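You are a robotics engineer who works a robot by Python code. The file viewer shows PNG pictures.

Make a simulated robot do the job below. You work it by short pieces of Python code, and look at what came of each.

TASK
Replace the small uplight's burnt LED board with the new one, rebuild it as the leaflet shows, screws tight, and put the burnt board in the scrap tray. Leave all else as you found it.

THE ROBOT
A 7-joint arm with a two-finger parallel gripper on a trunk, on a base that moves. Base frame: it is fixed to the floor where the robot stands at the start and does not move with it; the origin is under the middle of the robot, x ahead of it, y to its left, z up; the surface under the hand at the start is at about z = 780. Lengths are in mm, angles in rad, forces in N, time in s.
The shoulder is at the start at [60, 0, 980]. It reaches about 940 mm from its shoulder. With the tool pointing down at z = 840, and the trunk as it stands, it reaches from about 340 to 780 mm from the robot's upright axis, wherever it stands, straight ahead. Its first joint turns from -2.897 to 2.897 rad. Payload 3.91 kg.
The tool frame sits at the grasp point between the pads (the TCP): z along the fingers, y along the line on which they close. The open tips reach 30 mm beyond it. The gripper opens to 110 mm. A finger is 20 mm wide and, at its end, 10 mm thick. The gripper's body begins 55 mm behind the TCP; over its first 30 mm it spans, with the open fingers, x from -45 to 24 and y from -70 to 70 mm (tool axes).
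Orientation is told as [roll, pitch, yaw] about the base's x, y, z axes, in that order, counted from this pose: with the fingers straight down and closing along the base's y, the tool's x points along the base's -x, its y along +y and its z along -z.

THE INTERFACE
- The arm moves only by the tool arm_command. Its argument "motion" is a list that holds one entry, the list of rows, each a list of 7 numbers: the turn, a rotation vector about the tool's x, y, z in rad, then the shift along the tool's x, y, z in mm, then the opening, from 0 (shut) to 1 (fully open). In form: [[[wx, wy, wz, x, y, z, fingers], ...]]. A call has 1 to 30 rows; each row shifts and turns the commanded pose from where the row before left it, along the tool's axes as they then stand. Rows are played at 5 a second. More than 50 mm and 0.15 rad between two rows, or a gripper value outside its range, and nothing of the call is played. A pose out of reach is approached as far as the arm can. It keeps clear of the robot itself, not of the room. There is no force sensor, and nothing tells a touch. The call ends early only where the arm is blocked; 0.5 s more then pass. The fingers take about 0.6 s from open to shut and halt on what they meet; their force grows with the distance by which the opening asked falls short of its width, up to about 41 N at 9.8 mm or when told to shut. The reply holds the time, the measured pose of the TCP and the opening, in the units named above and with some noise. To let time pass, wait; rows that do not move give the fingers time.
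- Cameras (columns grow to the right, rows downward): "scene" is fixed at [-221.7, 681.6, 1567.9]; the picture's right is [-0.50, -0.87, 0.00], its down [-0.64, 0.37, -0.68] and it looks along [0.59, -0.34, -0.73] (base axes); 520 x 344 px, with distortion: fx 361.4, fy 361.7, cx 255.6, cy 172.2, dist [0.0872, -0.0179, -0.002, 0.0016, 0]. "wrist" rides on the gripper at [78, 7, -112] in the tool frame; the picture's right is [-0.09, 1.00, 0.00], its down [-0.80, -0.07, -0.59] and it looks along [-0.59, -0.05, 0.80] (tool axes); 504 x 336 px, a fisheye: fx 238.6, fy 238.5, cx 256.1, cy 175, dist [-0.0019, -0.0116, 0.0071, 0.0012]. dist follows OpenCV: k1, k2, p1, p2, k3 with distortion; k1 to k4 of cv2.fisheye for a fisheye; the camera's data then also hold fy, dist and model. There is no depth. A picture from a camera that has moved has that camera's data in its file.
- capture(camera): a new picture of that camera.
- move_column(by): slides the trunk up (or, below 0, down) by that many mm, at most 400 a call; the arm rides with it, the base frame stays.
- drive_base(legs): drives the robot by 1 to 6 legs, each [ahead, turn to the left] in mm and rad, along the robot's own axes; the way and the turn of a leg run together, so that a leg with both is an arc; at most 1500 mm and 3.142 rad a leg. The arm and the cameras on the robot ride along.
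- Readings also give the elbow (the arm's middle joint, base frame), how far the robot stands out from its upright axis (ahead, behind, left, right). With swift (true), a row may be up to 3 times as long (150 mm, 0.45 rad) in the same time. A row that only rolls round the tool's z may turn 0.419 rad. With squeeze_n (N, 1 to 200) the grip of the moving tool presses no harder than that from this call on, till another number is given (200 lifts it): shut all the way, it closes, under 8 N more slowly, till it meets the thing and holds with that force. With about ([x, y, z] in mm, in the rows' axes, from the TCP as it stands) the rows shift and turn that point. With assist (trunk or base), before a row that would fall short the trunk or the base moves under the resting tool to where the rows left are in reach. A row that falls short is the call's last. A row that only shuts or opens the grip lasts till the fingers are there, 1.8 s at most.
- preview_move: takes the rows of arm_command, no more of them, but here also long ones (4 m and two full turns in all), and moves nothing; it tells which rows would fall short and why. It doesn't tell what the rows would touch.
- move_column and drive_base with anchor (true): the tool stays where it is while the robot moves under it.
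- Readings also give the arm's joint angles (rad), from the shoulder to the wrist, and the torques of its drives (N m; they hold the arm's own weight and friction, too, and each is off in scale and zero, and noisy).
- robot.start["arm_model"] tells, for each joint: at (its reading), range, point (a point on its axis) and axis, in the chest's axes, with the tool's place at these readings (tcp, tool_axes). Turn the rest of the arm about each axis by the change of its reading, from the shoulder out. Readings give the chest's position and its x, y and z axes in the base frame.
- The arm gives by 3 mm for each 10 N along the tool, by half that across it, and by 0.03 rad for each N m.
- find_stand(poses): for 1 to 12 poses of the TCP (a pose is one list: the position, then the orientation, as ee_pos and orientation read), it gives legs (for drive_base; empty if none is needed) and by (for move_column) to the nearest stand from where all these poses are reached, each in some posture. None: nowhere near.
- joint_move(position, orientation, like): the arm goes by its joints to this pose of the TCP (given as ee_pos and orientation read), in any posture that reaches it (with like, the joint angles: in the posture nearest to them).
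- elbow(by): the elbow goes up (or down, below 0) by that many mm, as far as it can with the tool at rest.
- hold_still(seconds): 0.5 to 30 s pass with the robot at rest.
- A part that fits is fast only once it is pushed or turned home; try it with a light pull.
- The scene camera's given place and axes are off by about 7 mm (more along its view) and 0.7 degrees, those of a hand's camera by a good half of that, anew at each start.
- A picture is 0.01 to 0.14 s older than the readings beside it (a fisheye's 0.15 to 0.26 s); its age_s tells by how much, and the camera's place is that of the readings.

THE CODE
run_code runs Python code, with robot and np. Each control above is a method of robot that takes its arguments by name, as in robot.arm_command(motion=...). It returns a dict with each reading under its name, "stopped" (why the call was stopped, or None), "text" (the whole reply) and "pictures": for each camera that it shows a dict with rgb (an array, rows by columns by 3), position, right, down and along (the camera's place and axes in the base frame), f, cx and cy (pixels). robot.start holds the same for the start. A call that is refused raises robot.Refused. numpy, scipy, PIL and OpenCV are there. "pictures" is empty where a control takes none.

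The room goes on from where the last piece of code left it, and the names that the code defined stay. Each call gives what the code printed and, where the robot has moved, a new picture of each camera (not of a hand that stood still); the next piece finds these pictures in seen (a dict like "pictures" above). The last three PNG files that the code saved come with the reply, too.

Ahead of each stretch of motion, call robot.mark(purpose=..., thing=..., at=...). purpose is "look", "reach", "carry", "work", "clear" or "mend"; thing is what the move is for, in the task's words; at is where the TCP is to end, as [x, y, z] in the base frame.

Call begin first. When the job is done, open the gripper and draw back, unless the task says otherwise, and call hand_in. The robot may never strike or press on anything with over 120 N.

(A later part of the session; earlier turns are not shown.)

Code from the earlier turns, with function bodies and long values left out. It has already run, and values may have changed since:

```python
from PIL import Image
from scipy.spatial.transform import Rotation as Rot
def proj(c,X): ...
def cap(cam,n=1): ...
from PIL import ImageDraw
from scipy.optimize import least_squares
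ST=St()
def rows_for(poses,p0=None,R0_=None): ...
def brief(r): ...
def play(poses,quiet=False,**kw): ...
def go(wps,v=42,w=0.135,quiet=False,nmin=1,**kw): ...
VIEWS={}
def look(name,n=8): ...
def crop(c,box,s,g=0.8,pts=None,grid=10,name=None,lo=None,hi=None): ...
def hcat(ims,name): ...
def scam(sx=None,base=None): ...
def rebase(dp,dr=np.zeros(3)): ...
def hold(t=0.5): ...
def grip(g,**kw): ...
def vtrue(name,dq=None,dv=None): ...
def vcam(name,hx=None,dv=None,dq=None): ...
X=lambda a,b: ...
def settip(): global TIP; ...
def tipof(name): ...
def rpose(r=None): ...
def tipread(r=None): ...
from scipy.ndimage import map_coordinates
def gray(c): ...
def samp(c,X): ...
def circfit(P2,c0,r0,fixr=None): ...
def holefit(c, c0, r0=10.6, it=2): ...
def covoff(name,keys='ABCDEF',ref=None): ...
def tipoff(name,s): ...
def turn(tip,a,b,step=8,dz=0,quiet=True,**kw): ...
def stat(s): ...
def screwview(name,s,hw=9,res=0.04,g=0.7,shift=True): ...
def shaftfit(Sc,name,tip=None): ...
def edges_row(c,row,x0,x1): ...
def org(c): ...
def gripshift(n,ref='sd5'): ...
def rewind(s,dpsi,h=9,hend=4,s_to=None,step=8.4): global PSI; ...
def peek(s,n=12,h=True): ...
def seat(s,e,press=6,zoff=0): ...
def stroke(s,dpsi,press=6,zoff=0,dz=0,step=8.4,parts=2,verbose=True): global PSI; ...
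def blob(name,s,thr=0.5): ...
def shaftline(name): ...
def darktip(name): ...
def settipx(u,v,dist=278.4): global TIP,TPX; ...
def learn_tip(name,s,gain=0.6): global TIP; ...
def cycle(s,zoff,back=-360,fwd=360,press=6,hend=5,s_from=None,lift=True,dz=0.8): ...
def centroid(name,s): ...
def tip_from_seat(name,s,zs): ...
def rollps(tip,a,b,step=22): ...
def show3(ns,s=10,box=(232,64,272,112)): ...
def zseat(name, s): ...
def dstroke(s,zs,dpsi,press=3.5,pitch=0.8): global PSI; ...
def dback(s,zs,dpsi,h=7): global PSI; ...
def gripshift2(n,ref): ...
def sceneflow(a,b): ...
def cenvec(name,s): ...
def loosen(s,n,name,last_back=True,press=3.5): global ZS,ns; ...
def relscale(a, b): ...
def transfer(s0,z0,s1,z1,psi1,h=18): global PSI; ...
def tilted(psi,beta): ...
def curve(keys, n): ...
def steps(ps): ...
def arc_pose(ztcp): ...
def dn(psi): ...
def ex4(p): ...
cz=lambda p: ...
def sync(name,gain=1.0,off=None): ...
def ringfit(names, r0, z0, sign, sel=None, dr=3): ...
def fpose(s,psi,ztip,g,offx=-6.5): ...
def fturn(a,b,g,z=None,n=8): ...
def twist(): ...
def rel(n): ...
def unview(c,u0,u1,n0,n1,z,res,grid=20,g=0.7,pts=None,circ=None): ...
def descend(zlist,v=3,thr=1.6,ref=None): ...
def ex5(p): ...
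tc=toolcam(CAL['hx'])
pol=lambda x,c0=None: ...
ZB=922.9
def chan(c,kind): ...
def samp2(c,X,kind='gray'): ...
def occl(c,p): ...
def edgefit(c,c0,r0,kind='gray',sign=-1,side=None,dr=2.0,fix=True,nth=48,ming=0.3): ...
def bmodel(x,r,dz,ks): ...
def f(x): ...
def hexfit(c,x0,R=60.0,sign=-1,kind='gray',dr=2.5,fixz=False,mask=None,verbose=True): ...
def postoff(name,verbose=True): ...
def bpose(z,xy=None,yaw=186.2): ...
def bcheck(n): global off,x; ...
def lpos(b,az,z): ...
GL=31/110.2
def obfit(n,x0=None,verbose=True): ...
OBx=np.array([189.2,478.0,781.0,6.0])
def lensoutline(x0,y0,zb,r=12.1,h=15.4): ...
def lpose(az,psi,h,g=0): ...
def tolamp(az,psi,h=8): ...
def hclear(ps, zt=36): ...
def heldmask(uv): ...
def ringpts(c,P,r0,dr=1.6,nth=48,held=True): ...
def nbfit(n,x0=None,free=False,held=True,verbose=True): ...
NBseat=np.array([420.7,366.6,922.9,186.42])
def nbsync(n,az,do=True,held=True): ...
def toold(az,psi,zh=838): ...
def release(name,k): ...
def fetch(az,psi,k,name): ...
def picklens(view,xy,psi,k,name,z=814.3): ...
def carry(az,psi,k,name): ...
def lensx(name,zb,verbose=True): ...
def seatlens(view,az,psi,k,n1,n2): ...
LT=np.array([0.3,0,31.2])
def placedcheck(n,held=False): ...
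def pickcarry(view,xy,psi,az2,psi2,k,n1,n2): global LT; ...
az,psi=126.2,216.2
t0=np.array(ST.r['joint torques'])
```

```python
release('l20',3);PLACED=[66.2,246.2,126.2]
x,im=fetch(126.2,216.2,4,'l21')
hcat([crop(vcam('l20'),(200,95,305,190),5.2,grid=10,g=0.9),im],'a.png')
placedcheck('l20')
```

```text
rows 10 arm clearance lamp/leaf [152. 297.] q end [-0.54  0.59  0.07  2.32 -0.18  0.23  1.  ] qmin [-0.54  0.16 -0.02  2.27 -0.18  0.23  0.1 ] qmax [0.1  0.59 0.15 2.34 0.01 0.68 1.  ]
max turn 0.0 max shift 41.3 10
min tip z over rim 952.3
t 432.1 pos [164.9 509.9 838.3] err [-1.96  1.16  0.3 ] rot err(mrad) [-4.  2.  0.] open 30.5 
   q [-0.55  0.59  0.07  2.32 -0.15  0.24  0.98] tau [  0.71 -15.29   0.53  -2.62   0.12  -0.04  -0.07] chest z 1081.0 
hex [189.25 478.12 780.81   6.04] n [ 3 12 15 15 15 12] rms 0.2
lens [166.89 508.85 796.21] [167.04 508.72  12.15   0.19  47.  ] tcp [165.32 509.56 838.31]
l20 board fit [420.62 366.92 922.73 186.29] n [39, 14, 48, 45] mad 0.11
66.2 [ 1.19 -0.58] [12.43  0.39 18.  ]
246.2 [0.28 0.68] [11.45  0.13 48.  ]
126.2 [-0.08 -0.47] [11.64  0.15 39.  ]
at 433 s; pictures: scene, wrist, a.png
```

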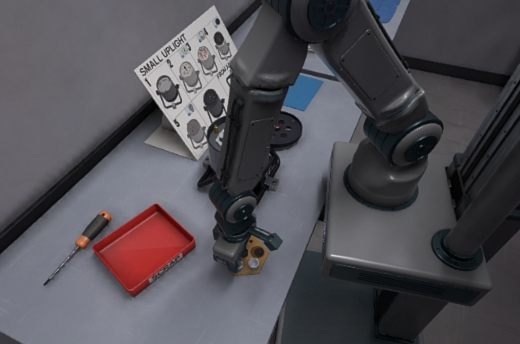

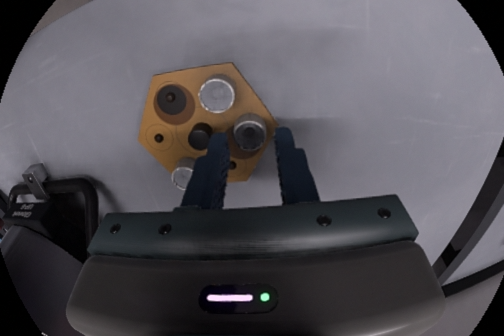

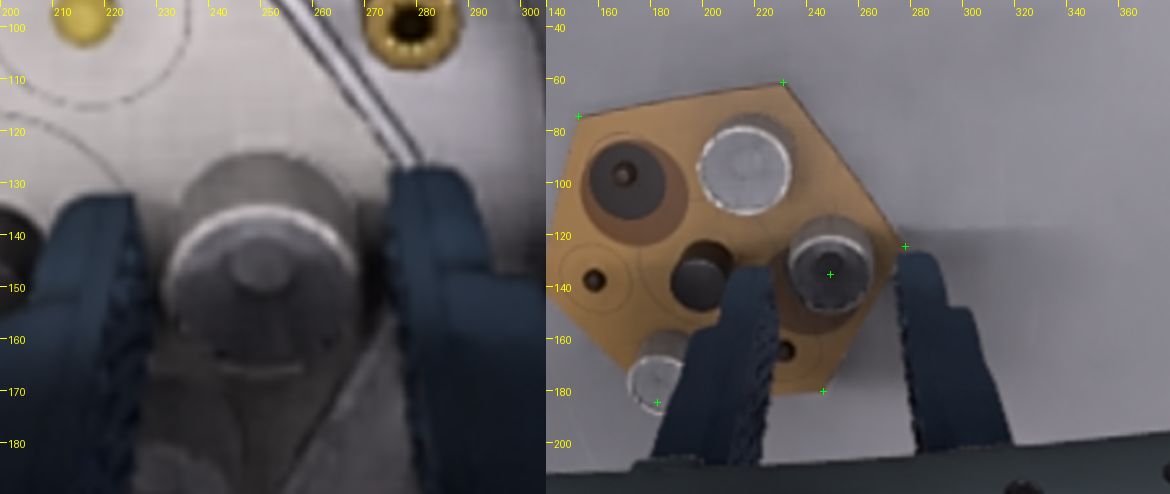

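```python
pickcarry('l21',[167.05,508.75],216.2,306.2,216.2,4,'l22','l23')
placedcheck('l23',True)
```

```text
t 434.6 pos [169.4 509.1 815.9] err [2.35 0.35 0.9 ] rot err(mrad) [-0.  2.  7.] open 23.1 
   q [-0.56  0.66  0.05  2.31 -0.16  0.18  0.98] tau [  0.12 -15.54   0.28  -2.44   0.07   0.01   0.03] chest z 1080.9 
hex [189.78 477.63 781.2    6.03] n [ 2  8 13 15 15 12] rms 0.19
board below tcp 34.373758207321316
l22 x from rim 1.80 from foot 2.06
rows 12 arm clearance lamp/leaf [138. 283.] q end [ 0.26  0.27 -0.08  2.27  0.04  0.59 -0.13] qmin [-0.55  0.12 -0.08  2.26 -0.15  0.23 -0.13] qmax [0.26 0.59 0.16 2.37 0.04 0.69 0.98]
max turn 0.0 max shift 41.7 12
min tip z over rim 959.6
t 437.4 pos [448.8 337.2 964.9] err [4.14 0.16 2.13] rot err(mrad) [-0.  2.  7.] open 23.1 
   q [ 0.27  0.28 -0.06  2.26  0.03  0.61 -0.13] tau [ -0.36 -12.68  -0.3   -5.01  -0.08   0.     0.1 ] chest z 1080.6 
l23 board fit [420.87 365.85 924.41 186.3 ] n [49, 48, 16] mad 0.09
lens - target [3.28 1.14 7.18]
l23 x from rim 2.98 from foot 2.98
LT [ 2.98  0.   33.37]
l23 board fit [420.87 365.85 924.41 186.3 ] n [49, 48, 16] mad 0.09
66.2 [0.04 0.28] [12.21  0.15 48.  ]
246.2 [0.5  0.13] [11.42  0.12 48.  ]
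126.2 [ 0.25 -0.02] [12.13  0.17 48.  ]
at 438 s; pictures: scene, wrist, a.png
```

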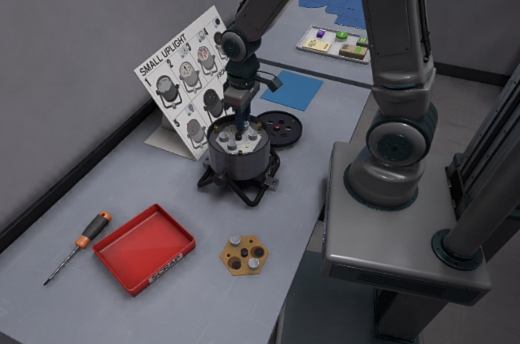

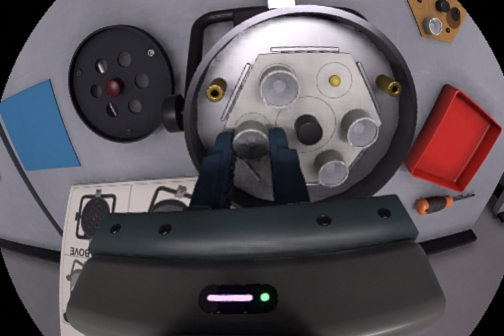

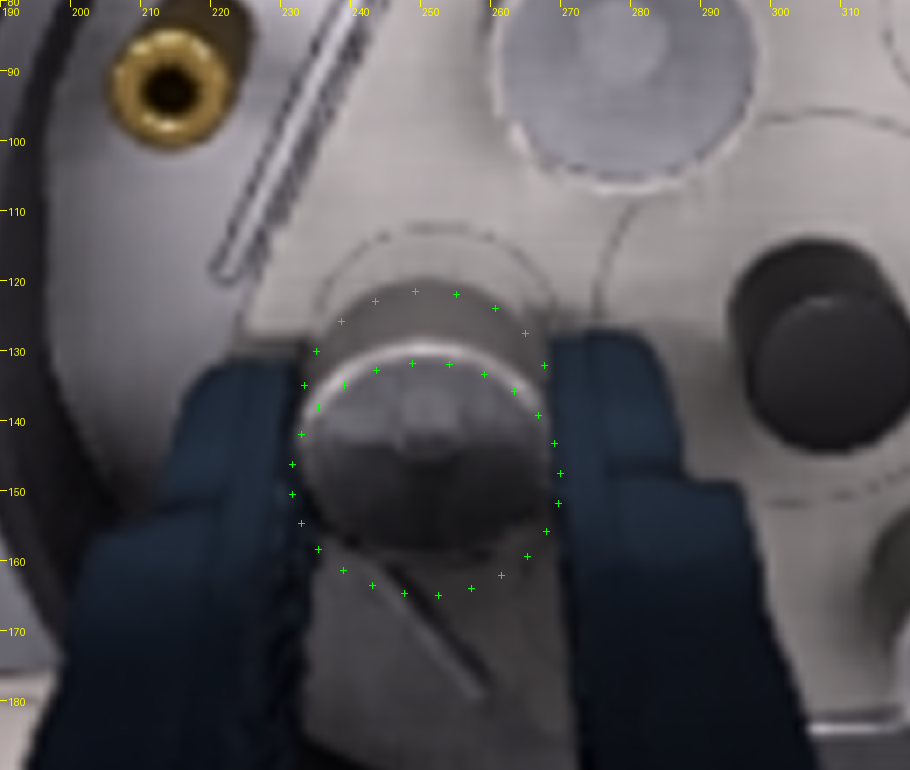

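```python
hcat([crop(vcam(n),(222,110,282,175),8,grid=10,g=0.55) for n in ('l22','l23')],'a.png')
for n in ('l22','l23'):
    a=chan(VIEWS[n],'gray');print({i:int(v) for i,v in zip(range(116,170),a[116:170,249:253].mean(1))})
```

```text
{116: 130, 117: 129, 118: 129, 119: 129, 120: 126, 121: 122, 122: 108, 123: 103, 124: 107, 125: 109, 126: 110, 127: 112, 128: 113, 129: 115, 130: 114, 131: 120, 132: 163, 133: 179, 134: 158, 135: 103, 136: 92, 137: 94, 138: 76, 139: 45, 140: 39, 141: 42, 142: 42, 143: 42, 144: 45, 145: 48, 146: 49, 147: 49, 148: 46, 149: 42, 150: 42, 151: 47, 152: 49, 153: 52, 154: 52, 155: 51, 156: 50, 157: 50, 158: 49, 159: 49, 160: 48, 161: 48, 162: 47, 163: 57, 164: 76, 165: 80, 166: 63, 167: 61, 168: 60, 169: 60}
{116: 188, 117: 188, 118: 187, 119: 178, 120: 154, 121: 141, 122: 140, 123: 140, 124: 141, 125: 142, 126: 142, 127: 144, 128: 160, 129: 190, 130: 214, 131: 169, 132: 144, 133: 142, 134: 144, 135: 146, 136: 152, 137: 153, 138: 152, 139: 151, 140: 149, 141: 138, 142: 120, 143: 103, 144: 95, 145: 93, 146: 76, 147: 64, 148: 64, 149: 66, 150: 64, 151: 62, 152: 62, 153: 60, 154: 59, 155: 59, 156: 58, 157: 55, 158: 55, 159: 71, 160: 78, 161: 81, 162: 86, 163: 85, 164: 78, 165: 71, 166: 70, 167: 74, 168: 84, 169: 99}
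at 438 s; pictures: a.png
```

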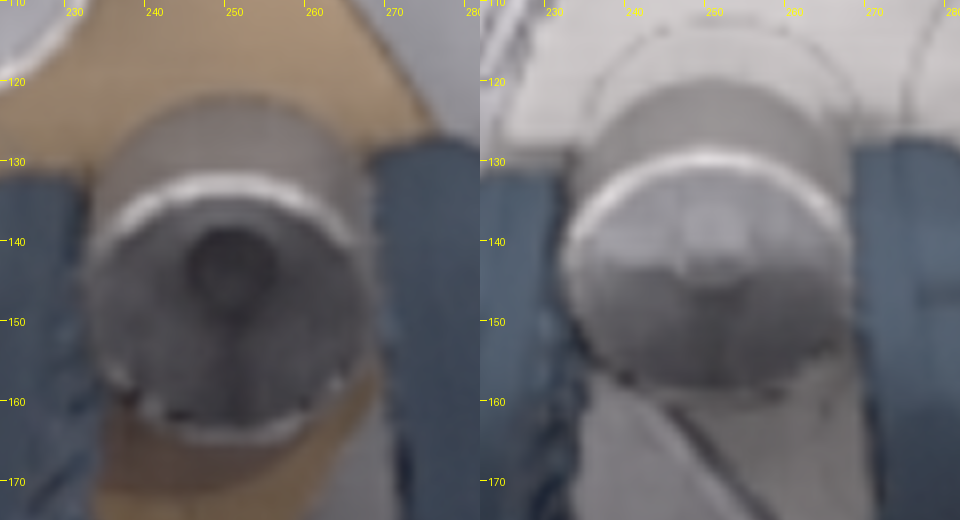

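```python
def ledges(x0,zb,tilt):
    R=Rot.from_euler('y',tilt,degrees=True).as_matrix();C=np.array([x0,0,zb])
    P=[C+R@np.array(v) for v in ([11.9,0,0],[11.3,0,-15.4],[-10.6,0,-15.4])]
    return proj(tc,P)[:,1]
m22=np.array([121.6,133.0,163.2]);m23=np.array([119.7,129.7,158.8])
b=m22-ledges(1.9,33.37,0);print('bias',b)
s=least_squares(lambda y: ledges(*y)+b-m23,[3,33.4,0]);print(s.x,s.fun)
for z in (32.5,33.4,34.5,35.5,36.5):
    s=least_squares(lambda y: ledges(y[0],z,y[1])+b-m23,[3,0]);print(z,s.x,s.fun)
print([ (np.round(l[0],1),l[2]['ee_pos']) for l in ST.log[-6:]])
print(obfit('l22'))
```

```text
bias [-0.09  0.18  0.31]
[-0.84 42.64 -1.42] [0. 0. 0.]
32.5 [ 4.41 -1.06] [-1.18 -0.37  1.7 ]
33.4 [ 3.94 -1.1 ] [-1.07 -0.34  1.54]
34.5 [ 3.37 -1.15] [-0.93 -0.3   1.35]
35.5 [ 2.85 -1.19] [-0.81 -0.26  1.17]
36.5 [ 2.33 -1.23] [-0.69 -0.23  1.  ]
[(array([166.9, 508.7, 838. ]), [165.0, 509.9, 838.6]), (array([167. , 508.8, 815. ]), [169.6, 509.0, 815.9]), (array([167. , 508.8, 815. ]), [169.4, 509.1, 815.9]), (array([167. , 508.8, 815. ]), [169.4, 509.1, 815.9]), (array([444.7, 337. , 962.8]), [448.8, 337.2, 964.9]), (array([444.7, 337. , 962.8]), [448.3, 337.4, 965.4])]
hex [189.78 477.63 781.2    6.03] n [ 2  8 13 15 15 12] rms 0.19
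[189.78 477.63 781.2    6.03]
at 438 s; pictures: none, as the robot has not moved
```

```python
look('l23b',24)
hcat([crop(vcam('l22'),(226,112,276,172),10,grid=10,g=0.6,lo=20,hi=150),crop(vcam('l23b'),(226,112,276,172),10,grid=10,g=0.6,lo=40,hi=170)],'a.png')
s=cap('scene',16);crop(s,(215,105,275,160),14,name='b.png',grid=10,g=0.8)
print(ST.r['joint torques'])
```

```text
[0.0, -12.54, -0.04, -5.38, 0.06, 0.08, 0.03]
at 438 s; pictures: a.png, b.png
```

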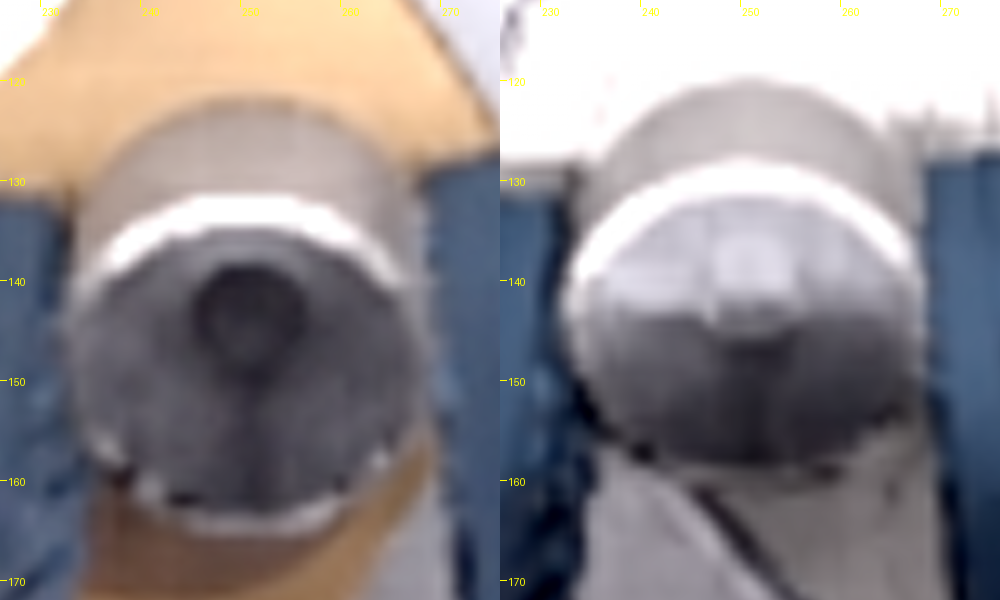

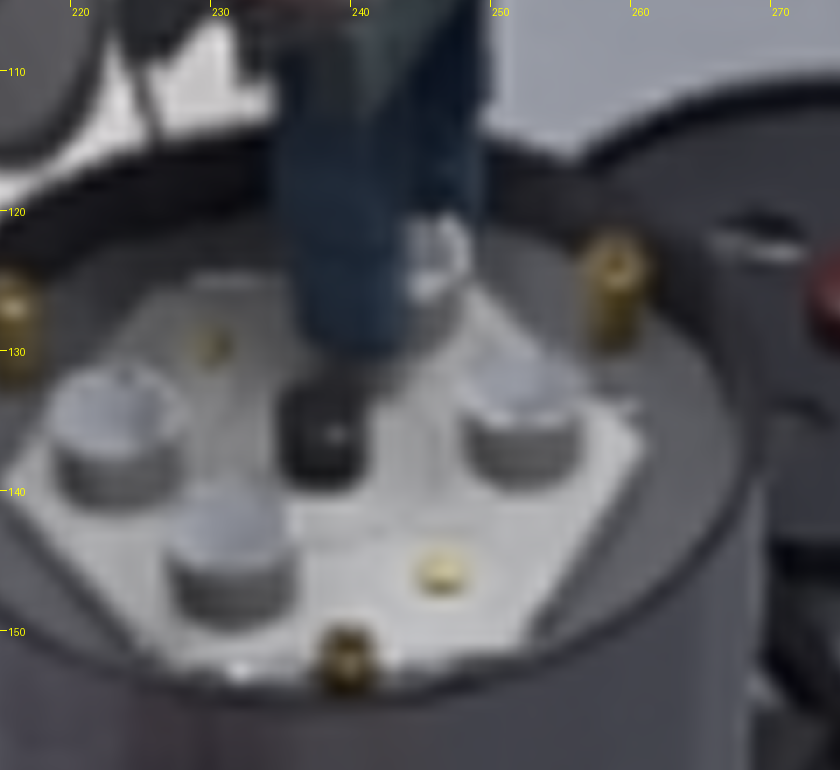

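```python
s=cap('scene',40);sc_=scam(base=s);p,R=vtrue('l23b');xb=nbfit('l23b');p=p-(xb[:3]-NBseat[:3]);print(p)
th=np.linspace(0,2*np.pi,16,endpoint=False)
def cyl(C,Rm,r=12,h=15.4): return np.r_[C+np.c_[r*np.cos(th),r*np.sin(th),0*th]@Rm.T,C+np.c_[r*np.cos(th),r*np.sin(th),0*th-h]@Rm.T]
ref=np.concatenate([cyl(lpos(NBseat,a,ZB),dn(0)) for a in PLACED])
ims=[]
for (x0,zb) in [(4,33.4),(0.3,40.4)]:
    ims.append(crop(sc_,(226,112,262,152),14,grid=10,g=0.8,pts=proj(sc_,np.r_[cyl(p+R@[x0,0,zb],R),ref])))
hcat(ims,'a.png')
hcat([crop(vcam('l23b'),(226,112,276,172),10,grid=10,g=0.6,pts=lensoutline(x0,0,zb)) for (x0,zb) in [(4,33.4),(0.3,40.4)]],'b.png')
```

```text
l23b board fit [420.87 365.85 924.42 186.3 ] n [48, 48, 16] mad 0.1
[447.91 338.17 963.45]
at 438 s; pictures: a.png, b.png
```

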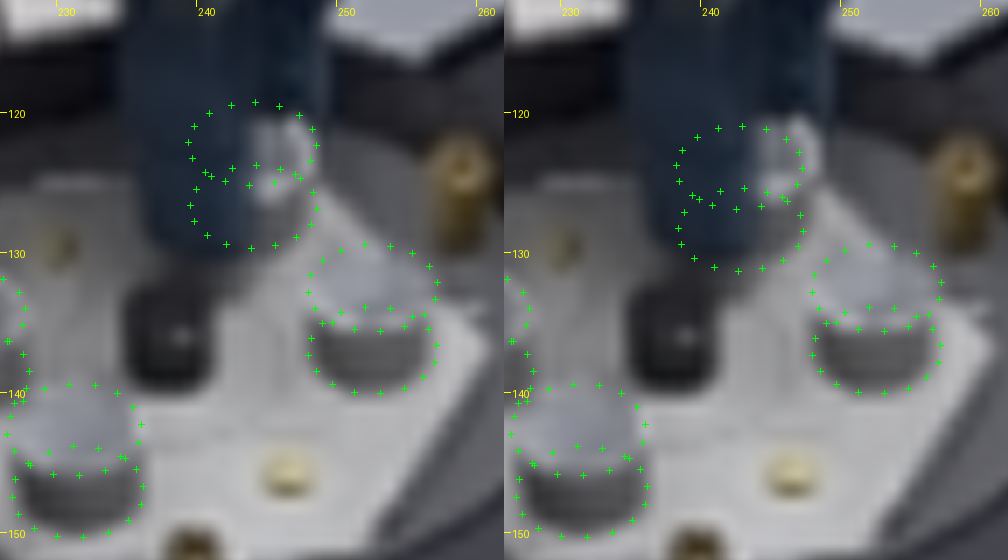

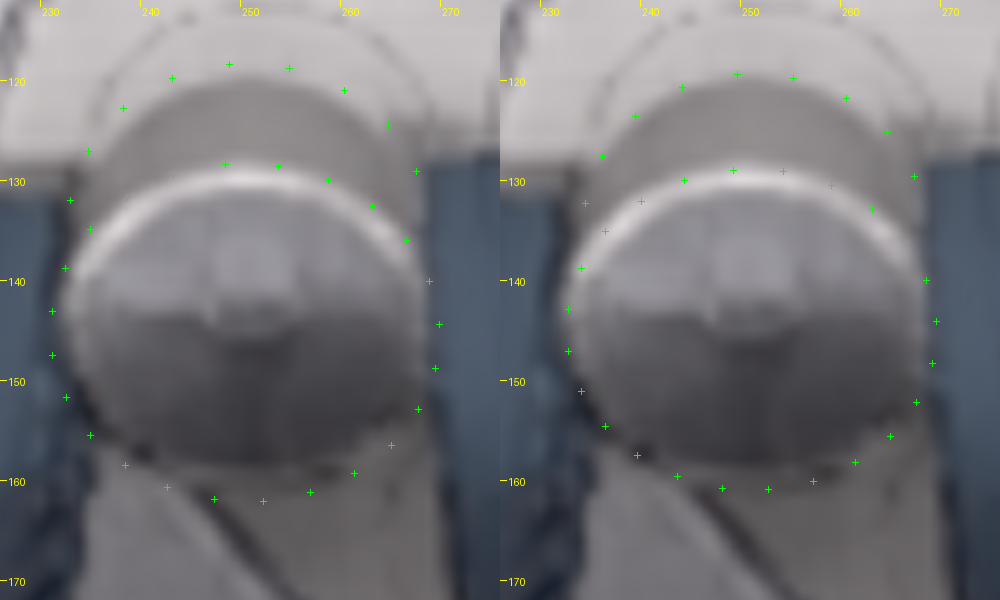

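```python
hcat([crop(vcam(n),(228,114,274,172),7,grid=10,g=0.6) for n in ('l4','l10','l16','l23b')],'a.png')
def colprof(n):
    a=chan(VIEWS[n],'gray');ys=np.arange(114,172,0.1);xs=np.arange(247.5,254.5,0.5)
    return ys,np.mean([map_coordinates(a,[ys,np.full(len(ys),x_)],order=3) for x_ in xs],0)
im=Image.new('RGB',(1160,500),'white');d=ImageDraw.Draw(im)
for n,col in zip(('l4','l10','l16','l22','l23b'),('red','green','blue','orange','black')):
    ys,I=colprof(n);d.line([((y-114)*20,500-2*i) for y,i in zip(ys,I)],fill=col)
for y in range(114,172,2): d.line([((y-114)*20,0),((y-114)*20,500)],fill=(230,230,230));d.text(((y-114)*20+1,2),str(y),fill='black')
im.save('b.png')
```

```text
at 438 s; pictures: a.png, b.png
```

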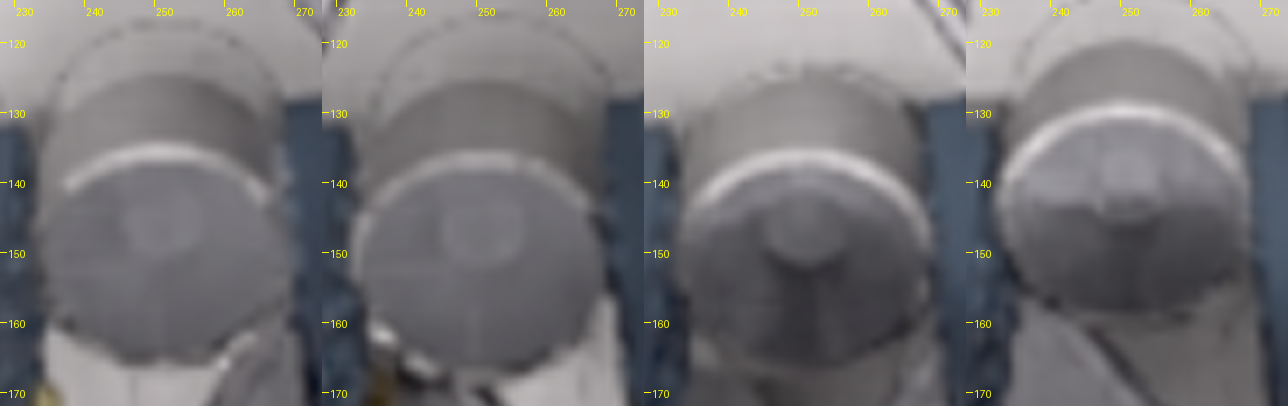

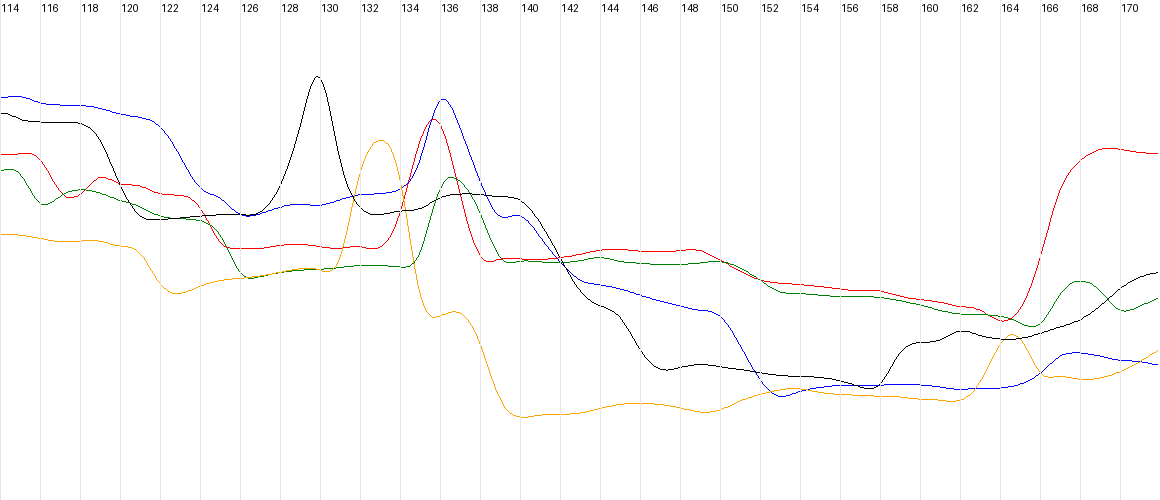

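```python
LT=np.array([1.8,0,37.5]);az,psi=306.2,216.2
nbsync('l23b',az)
go([lpose(az,psi,5.0)],v=3,quiet=True);hold();look('l24',16);brief(ST.r);nbsync('l24',az,False);lensx('l24',37.5)
hcat([crop(vcam(n),(222,105,282,175),8,grid=10,g=0.7) for n in ('l23b','l24')],'a.png')
```

```text
l23b board fit [420.87 365.85 924.42 186.3 ] n [48, 48, 16] mad 0.1
lens - target [3.21 1.1  3.05]
t 439.2 pos [444.6 336.5 965.5] err [-0.11 -0.58  0.1 ] rot err(mrad) [-0.  2.  7.] open 22.1 
   q [ 0.27  0.27 -0.06  2.27  0.03  0.61 -0.13] tau [  0.12 -11.44  -0.35  -5.3   -0.02   0.06   0.01] chest z 1080.6 
l24 board fit [420.21 367.08 923.53 186.18] n [46, 48, 10] mad 0.09
lens - target [-0.09  0.03  4.42]
l24 x from rim 1.94 from foot 1.54
at 439 s; pictures: scene, wrist, a.png
```

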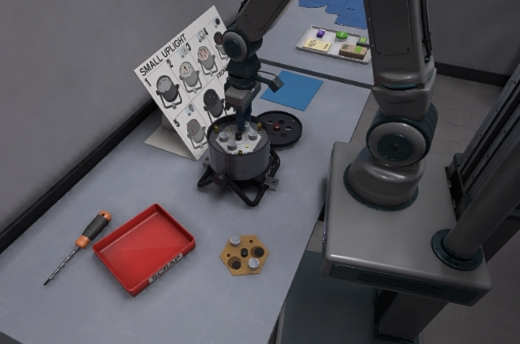

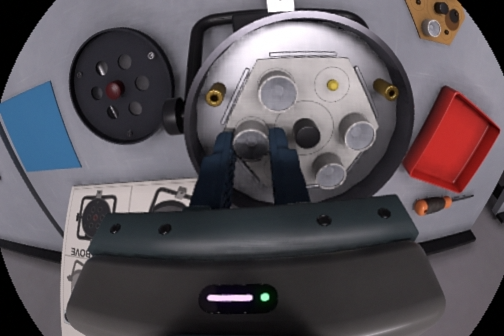

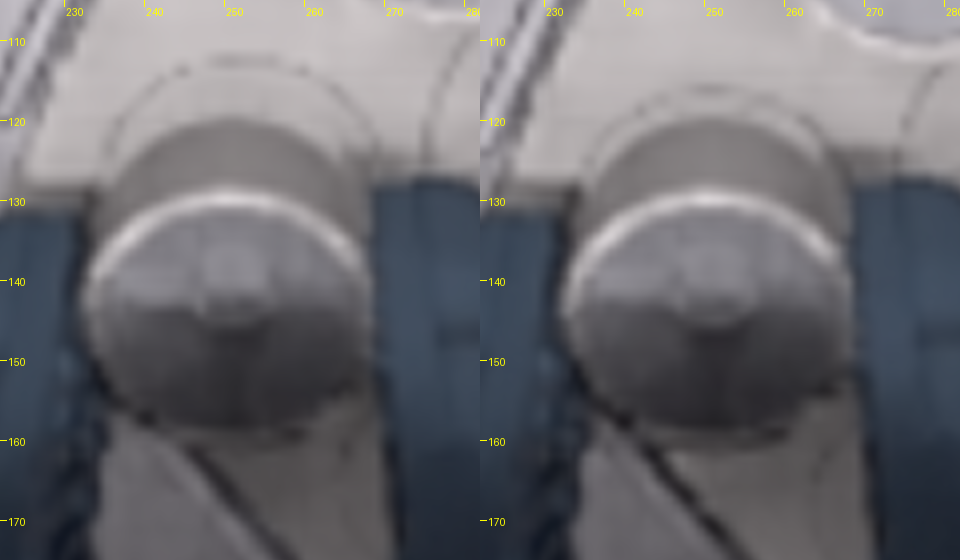

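```python
robot.mark(purpose='work',thing='lens 4',at=list(lpose(az,psi,0)[0]))
t0=np.array(ST.r['joint torques'])
play([lpose(az,psi,3.2),lpose(az,psi,1.0),lpose(az,psi,-1.2)],quiet=True);hold();look('l25');brief(ST.r);print('dtau',np.array(ST.r['joint torques'])-t0);e=nbsync('l25',az,False);lensx('l25',LT[2])
crop(vcam('l25'),(190,80,320,190),7,name='a.png',grid=10,g=1.0,pts=lensoutline(*LT))
```

```text
t 440.6 pos [443.8 337.3 960.6] err [-0.91  0.22  1.4 ] rot err(mrad) [-2.  1.  7.] open 22.1 
   q [ 0.27  0.28 -0.06  2.28  0.03  0.59 -0.13] tau [ -0.17 -11.59  -0.1   -4.58   0.12   0.25   0.02] chest z 1080.6 
dtau [-0.29 -0.15  0.25  0.72  0.14  0.19  0.01]
l25 board fit [420.47 366.48 923.91 186.04] n [44, 48] mad 0.1
lens - target [-0.68  0.24 -1.23]
l25 x from rim 1.92 from foot 1.48
at 441 s; pictures: scene, wrist, a.png
```

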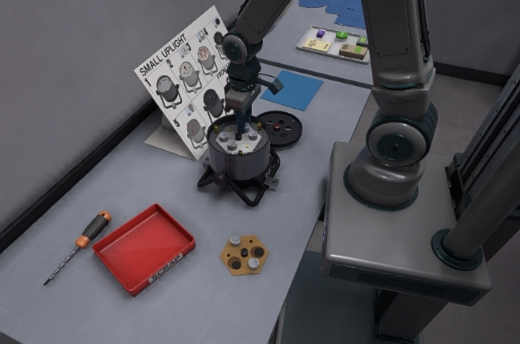

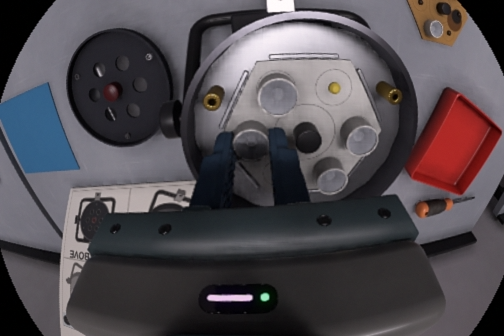

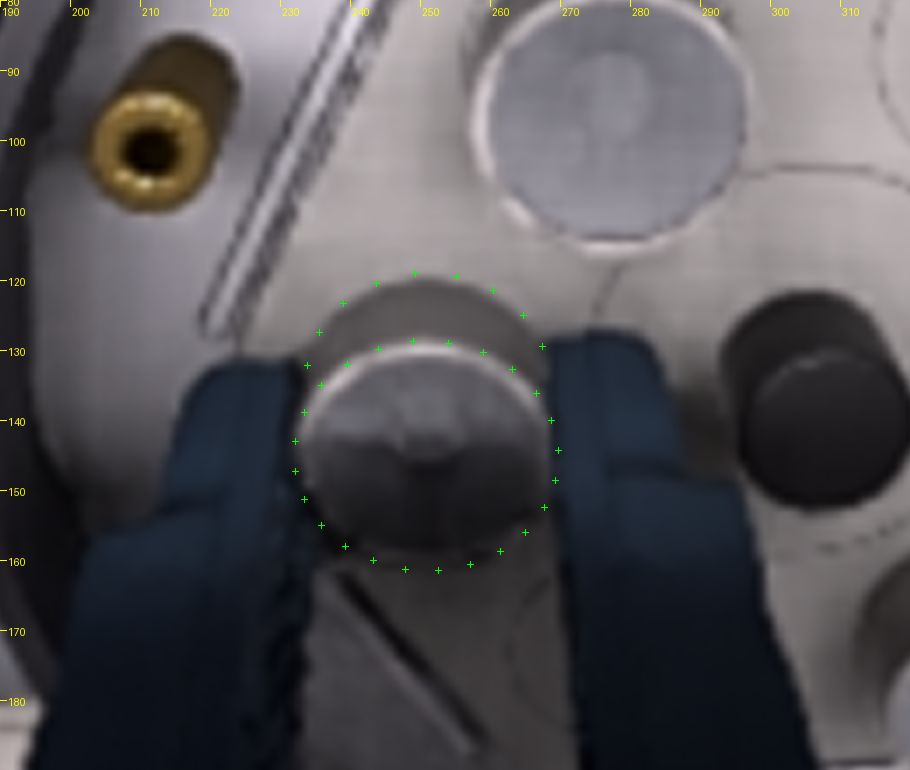

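```python
play([(ST.p+[1.1,0.1,-1.0],ST.R,0)],quiet=True);hold();look('l26');brief(ST.r);print('dtau',np.array(ST.r['joint torques'])-t0)
LT=np.array([2.35,0,36.3]);e=nbsync('l26',az,False);lensx('l26',LT[2])
crop(vcam('l26'),(190,80,320,190),7,name='a.png',grid=10,g=1.0,pts=lensoutline(*LT))
```

```text
t 441.4 pos [445.1 337.9 960.2] err [-0.71  0.72  2.  ] rot err(mrad) [-3.  5.  8.] open 22.1 
   q [ 0.27  0.28 -0.06  2.27  0.03  0.59 -0.13] tau [ -0.06 -10.74  -0.48  -5.32   0.    -0.41   0.01] chest z 1080.6 
dtau [-0.18  0.7  -0.13 -0.02  0.02 -0.47  0.  ]
l26 board fit [420.87 366.89 923.83 186.  ] n [43, 48] mad 0.09
lens - target [-0.75 -0.03 -0.33]
l26 x from rim 2.48 from foot 2.04
at 441 s; pictures: scene, wrist, a.png
```

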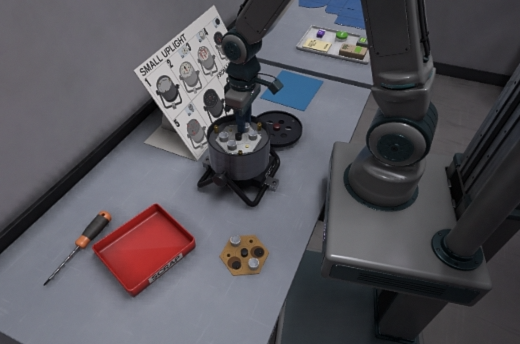

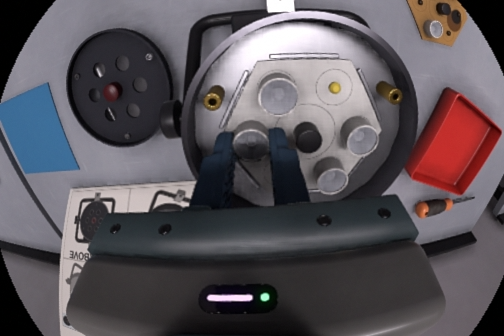

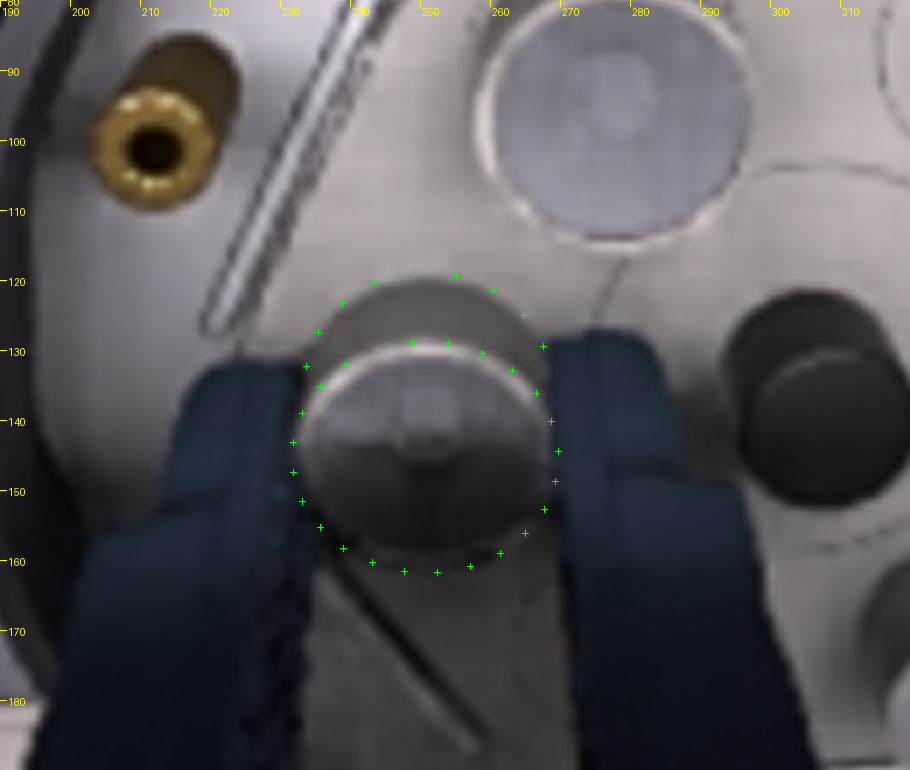

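```python
release('l27',4);PLACED=[66.2,246.2,126.2,306.2];placedcheck('l27')
ps=toold(186.2,276.2);ps2=ps+[(lpos(OBx,186.2,814),dn(276.2),GL)]
r=robot.preview_move(motion=[rows_for(ps2)]);print(r['text'] if isinstance(r,dict) else r)
crop(vcam('l27'),(190,60,400,210),5,name='a.png',grid=10,g=0.9)
```

```text
l27 board fit [420.24 366.15 923.13 186.08] n [42, 11, 48] mad 0.1
66.2 [0.33 0.21] [12.44  0.1  31.  ]
246.2 [0.44 0.11] [11.38  0.16 48.  ]
126.2 [ 0.15 -0.05] [12.18  0.21 48.  ]
306.2 [0.23 0.06] [12.19  0.14 40.  ]
every row is in reach
at 443 s; pictures: scene, wrist, a.png
```

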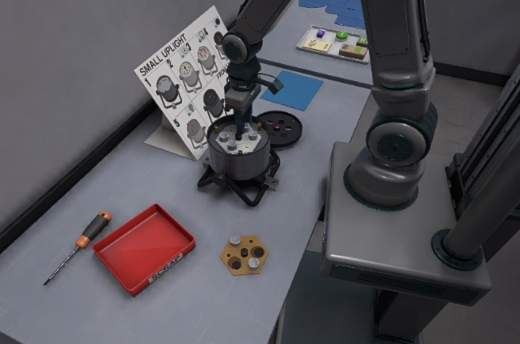

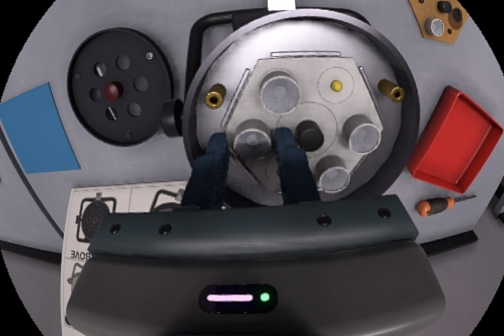

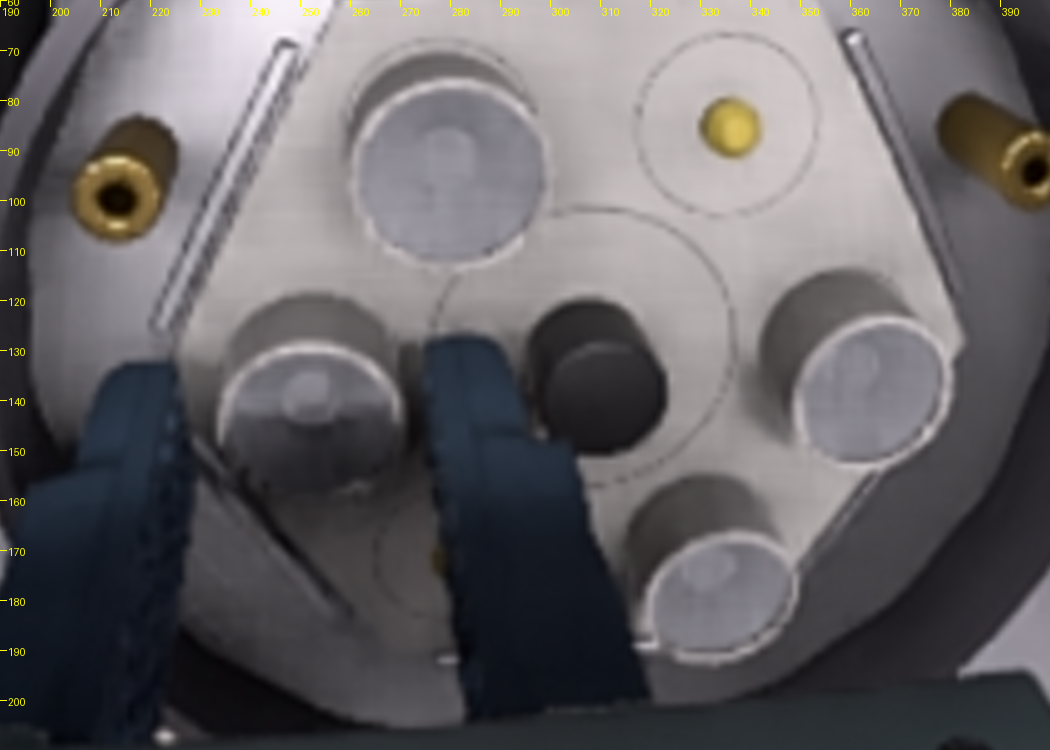

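```python
OBx=np.array([189.5,477.9,781.0,6.0])
x,im=fetch(186.2,276.2,5,'l28');im.save('a.png')
```

```text
rows 12 arm clearance lamp/leaf [156. 291.] q end [-0.52  0.56  0.14  2.43 -0.44  0.17  0.25] qmin [-0.52  0.09 -0.06  2.26 -0.44  0.17 -0.12] qmax [0.27 0.56 0.28 2.46 0.02 0.67 0.25]
max turn 0.109 max shift 39.1 12
min tip z over rim 960.5
t 445.4 pos [151.6 473.8 837.5] err [-0.11 -0.13 -0.5 ] rot err(mrad) [ 3. -9.  1.] open 31.4 
   q [-0.55  0.56  0.11  2.44 -0.43  0.16  0.24] tau [  0.37 -14.16   0.2   -2.04   0.16   0.09   0.03] chest z 1080.6 
hex [189.29 477.66 781.39   5.92] n [ 7  4 10 15 15 15] rms 0.13
lens [151.49 473.74 796.79] [151.61 474.27  12.15   0.33  48.  ] tcp [151.58 472.82 836.56]
at 446 s; pictures: scene, wrist, a.png
```

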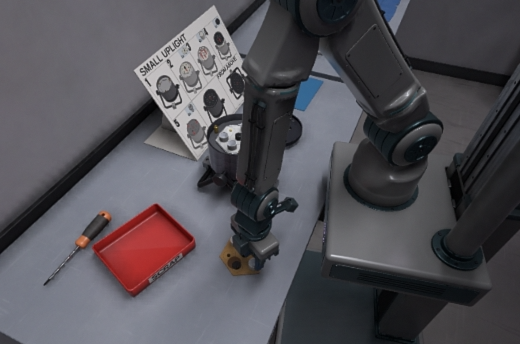

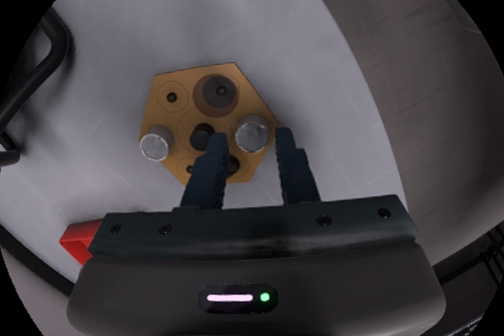

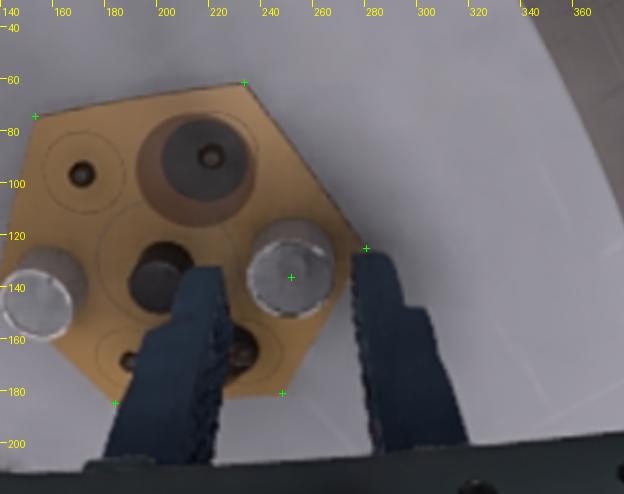

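```python
def picklens(view,xy,psi,k,name,z=814.3):
    sync(view,gain=0.8)
    go([(np.r_[xy,z+12],dn(psi),GL),(np.r_[xy,z],dn(psi),GL)],v=16,quiet=True)
    grip(0.0,squeeze_n=30,quiet=True);hold();look(name);brief(ST.r)
    x=obfit(name);p,R=vtrue(name);print('board below tcp',p[2]-x[2])
    assert 21<ST.r['opening']<25
pickcarry('l28',[151.55,474.1],276.2,186.2,276.2,5,'l29','l30')
placedcheck('l30',True)
```

```text
t 448.4 pos [150.5 476.7 814.9] err [-1.05  2.6  -0.1 ] rot err(mrad) [-6. -3. -0.] open 22.4 
   q [-0.58  0.63  0.08  2.41 -0.43  0.12  0.25] tau [  0.3  -14.91   0.38  -1.53   0.     0.    -0.02] chest z 1080.6 
hex [188.75 478.4  780.88   5.88] n [ 9  2  8 13 15 15] rms 0.16
board below tcp 34.071919271195384
l29 x from rim 1.92 from foot 2.40
rows 11 arm clearance lamp/leaf [137. 314.] q end [ 0.39  0.21  0.25  2.38 -0.1   0.56 -0.88] qmin [-0.53  0.07  0.13  2.36 -0.43  0.17 -0.9 ] qmax [ 0.4   0.57  0.48  2.45 -0.04  0.67  0.24]
max turn 0.0 max shift 39.8 11
min tip z over rim 951.4
t 451.0 pos [384.1 365.6 961.3] err [ 1.37  1.3  -1.17] rot err(mrad) [-2. -2. -0.] open 22.4 
   q [ 0.32  0.21  0.17  2.38 -0.07  0.56 -0.9 ] tau [ -0.03 -11.06   0.04  -4.78  -0.06  -0.02   0.04] chest z 1080.6 
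l30 board fit [420.84 367.29 922.66 186.27] n [36, 42, 10] mad 0.11
lens - target [0.71 0.67 6.15]
l30 x from rim 1.54 from foot 1.18
LT [ 1.36  0.   33.07]
l30 board fit [420.84 367.29 922.66 186.27] n [36, 42, 10] mad 0.11
66.2 [-0.15  0.49] [12.47  0.25 24.  ]
246.2 [-0.14  0.62] [11.48  0.14 48.  ]
126.2 [ 3.89 -0.55] [14.65  0.23 18.  ]
306.2 [-0.67 -0.3 ] [11.49  0.12 48.  ]
at 452 s; pictures: scene, wrist, a.png
```

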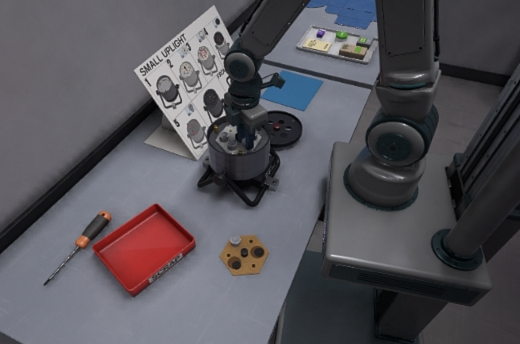

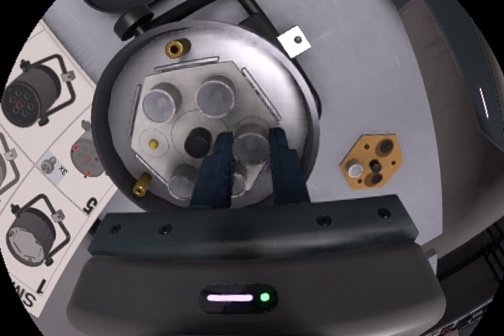

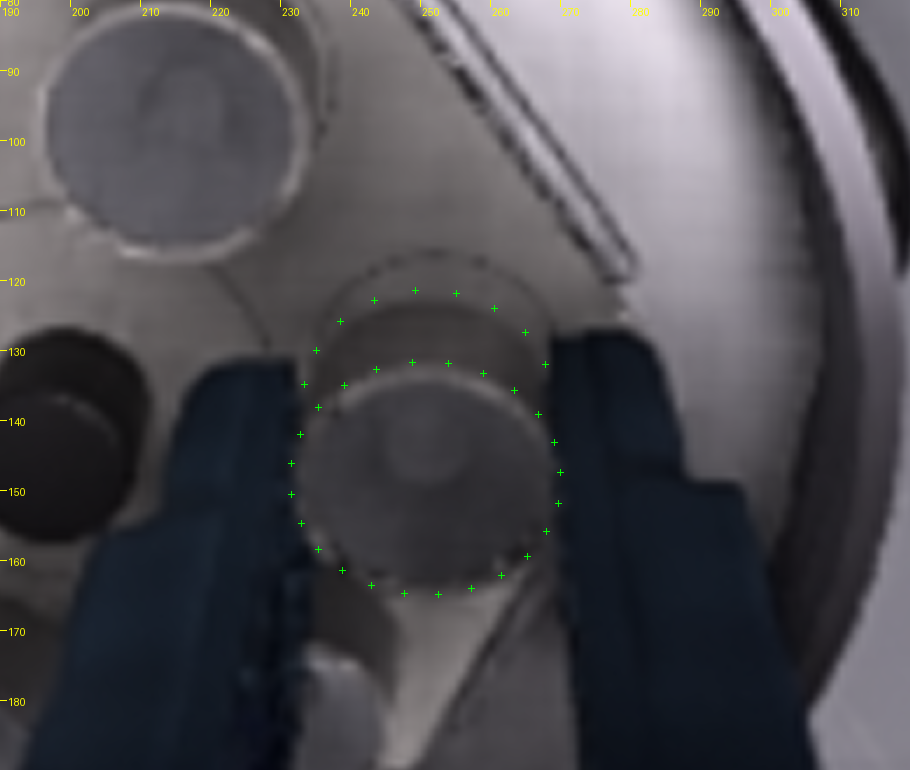

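```python
def seatlens(view,az,psi,k,n1,n2):
    nbsync(view,az)
    go([lpose(az,psi,3.4)],v=5,quiet=True);hold();look(n1);e=nbsync(n1,az,True)
    if np.linalg.norm(e[:2])>1.4:
        print('off, stop');return False
    robot.mark(purpose='work',thing='lens %d'%k,at=list(lpose(az,psi,0)[0]))
    t0=np.array(ST.r['joint torques'])
    play([lpose(az,psi,min(2.2,e[2])),lpose(az,psi,0.2),lpose(az,psi,-1.7)],quiet=True);hold();look(n2);print('dtau',np.array(ST.r['joint torques'])-t0);e=nbsync(n2,az,False);lensx(n2,LT[2])
    crop(vcam(n2),(190,80,320,190),7,name='a.png',grid=10,g=0.8,pts=lensoutline(*LT));return e
seatlens('l30',186.2,276.2,5,'l31','l32')
```

```text
l30 board fit [420.84 367.29 922.66 186.27] n [36, 42, 10] mad 0.11
lens - target [0.65 1.26 6.15]
l31 board fit [419.52 367.17 922.72 186.36] n [37, 47, 7] mad 0.1
lens - target [-0.54 -0.38  4.38]
dtau [0.05 0.85 0.09 0.98 0.04 0.18 0.01]
l32 board fit [420.25 367.73 923.14 186.45] n [37, 42] mad 0.1
lens - target [ 0.43 -0.3   0.33]
l32 x from rim 1.44 from foot 1.40
at 454 s; pictures: scene, wrist, a.png
```

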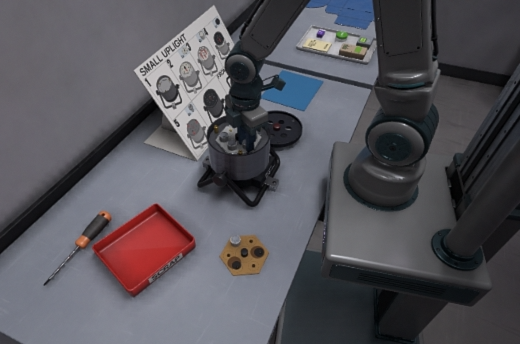

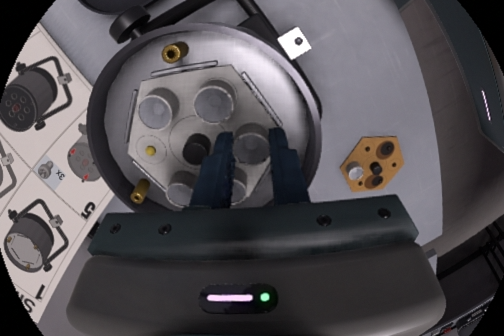

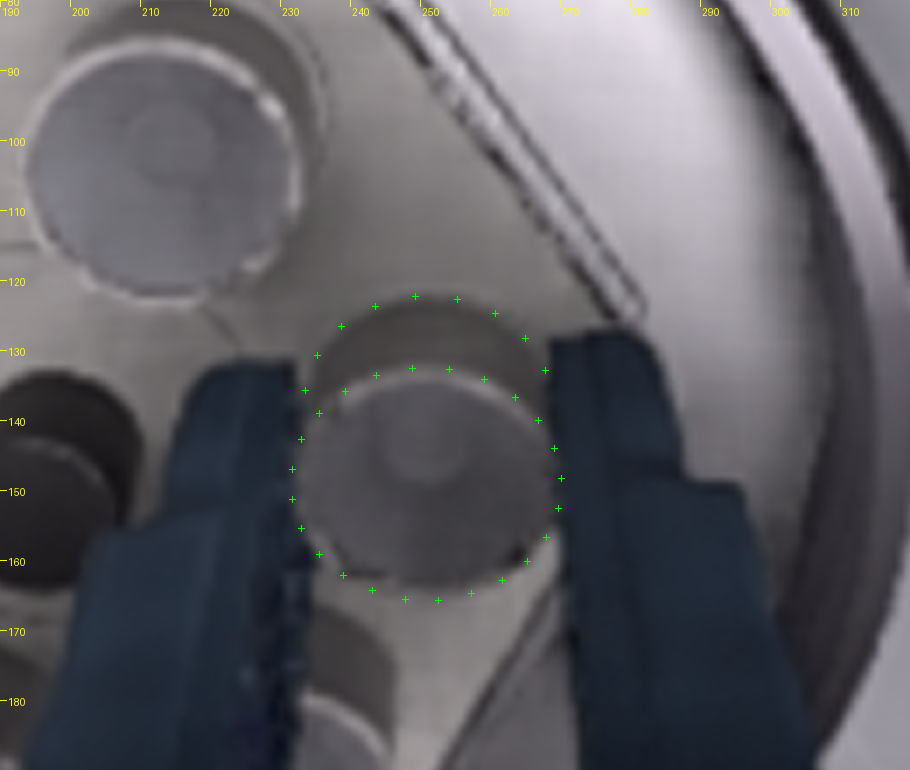

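```python
release('l33',5);PLACED=[66.2,246.2,126.2,306.2,186.2];placedcheck('l33')
x,im=fetch(6.2,276.2,6,'l34')
hcat([crop(vcam('l33'),(130,70,290,210),3.5,grid=10,g=0.8),im],'a.png')
```

```text
l33 board fit [419.77 367.09 922.32 186.43] n [33, 46] mad 0.1
66.2 [-0.82  0.85] [13.09  0.17 16.  ]
246.2 [-0.02  0.34] [11.49  0.17 48.  ]
126.2 [-1.04  0.24] [11.51  0.3  20.  ]
306.2 [-0.59 -0.35] [11.46  0.14 48.  ]
186.2 [ 0.55 -0.2 ] [12.06  0.1  41.  ]
rows 9 arm clearance lamp/leaf [144. 322.] q end [-0.3   0.58  0.14  2.36 -0.37  0.21 -0.04] qmin [-0.3   0.12  0.14  2.36 -0.37  0.21 -0.93] qmax [ 0.33  0.58  0.33  2.38 -0.04  0.66 -0.04]
max turn 0.0 max shift 40.1 9
min tip z over rim 954.0
t 457.1 pos [227.7 481.3 838.5] err [ 0.41 -0.57  0.5 ] rot err(mrad) [ 3.  4. -0.] open 31.6 
   q [-0.3   0.58  0.13  2.37 -0.33  0.21 -0.08] tau [ -0.01 -14.94   0.23  -2.36   0.02  -0.01   0.  ] chest z 1080.6 
hex [188.81 477.25 781.67   5.96] n [13  2 15 15 15 15] rms 0.21
lens [226.6  481.19 797.07] [226.81 482.17  12.15   0.18  44.  ] tcp [227.11 480.81 838.62]
at 458 s; pictures: scene, wrist, a.png
```

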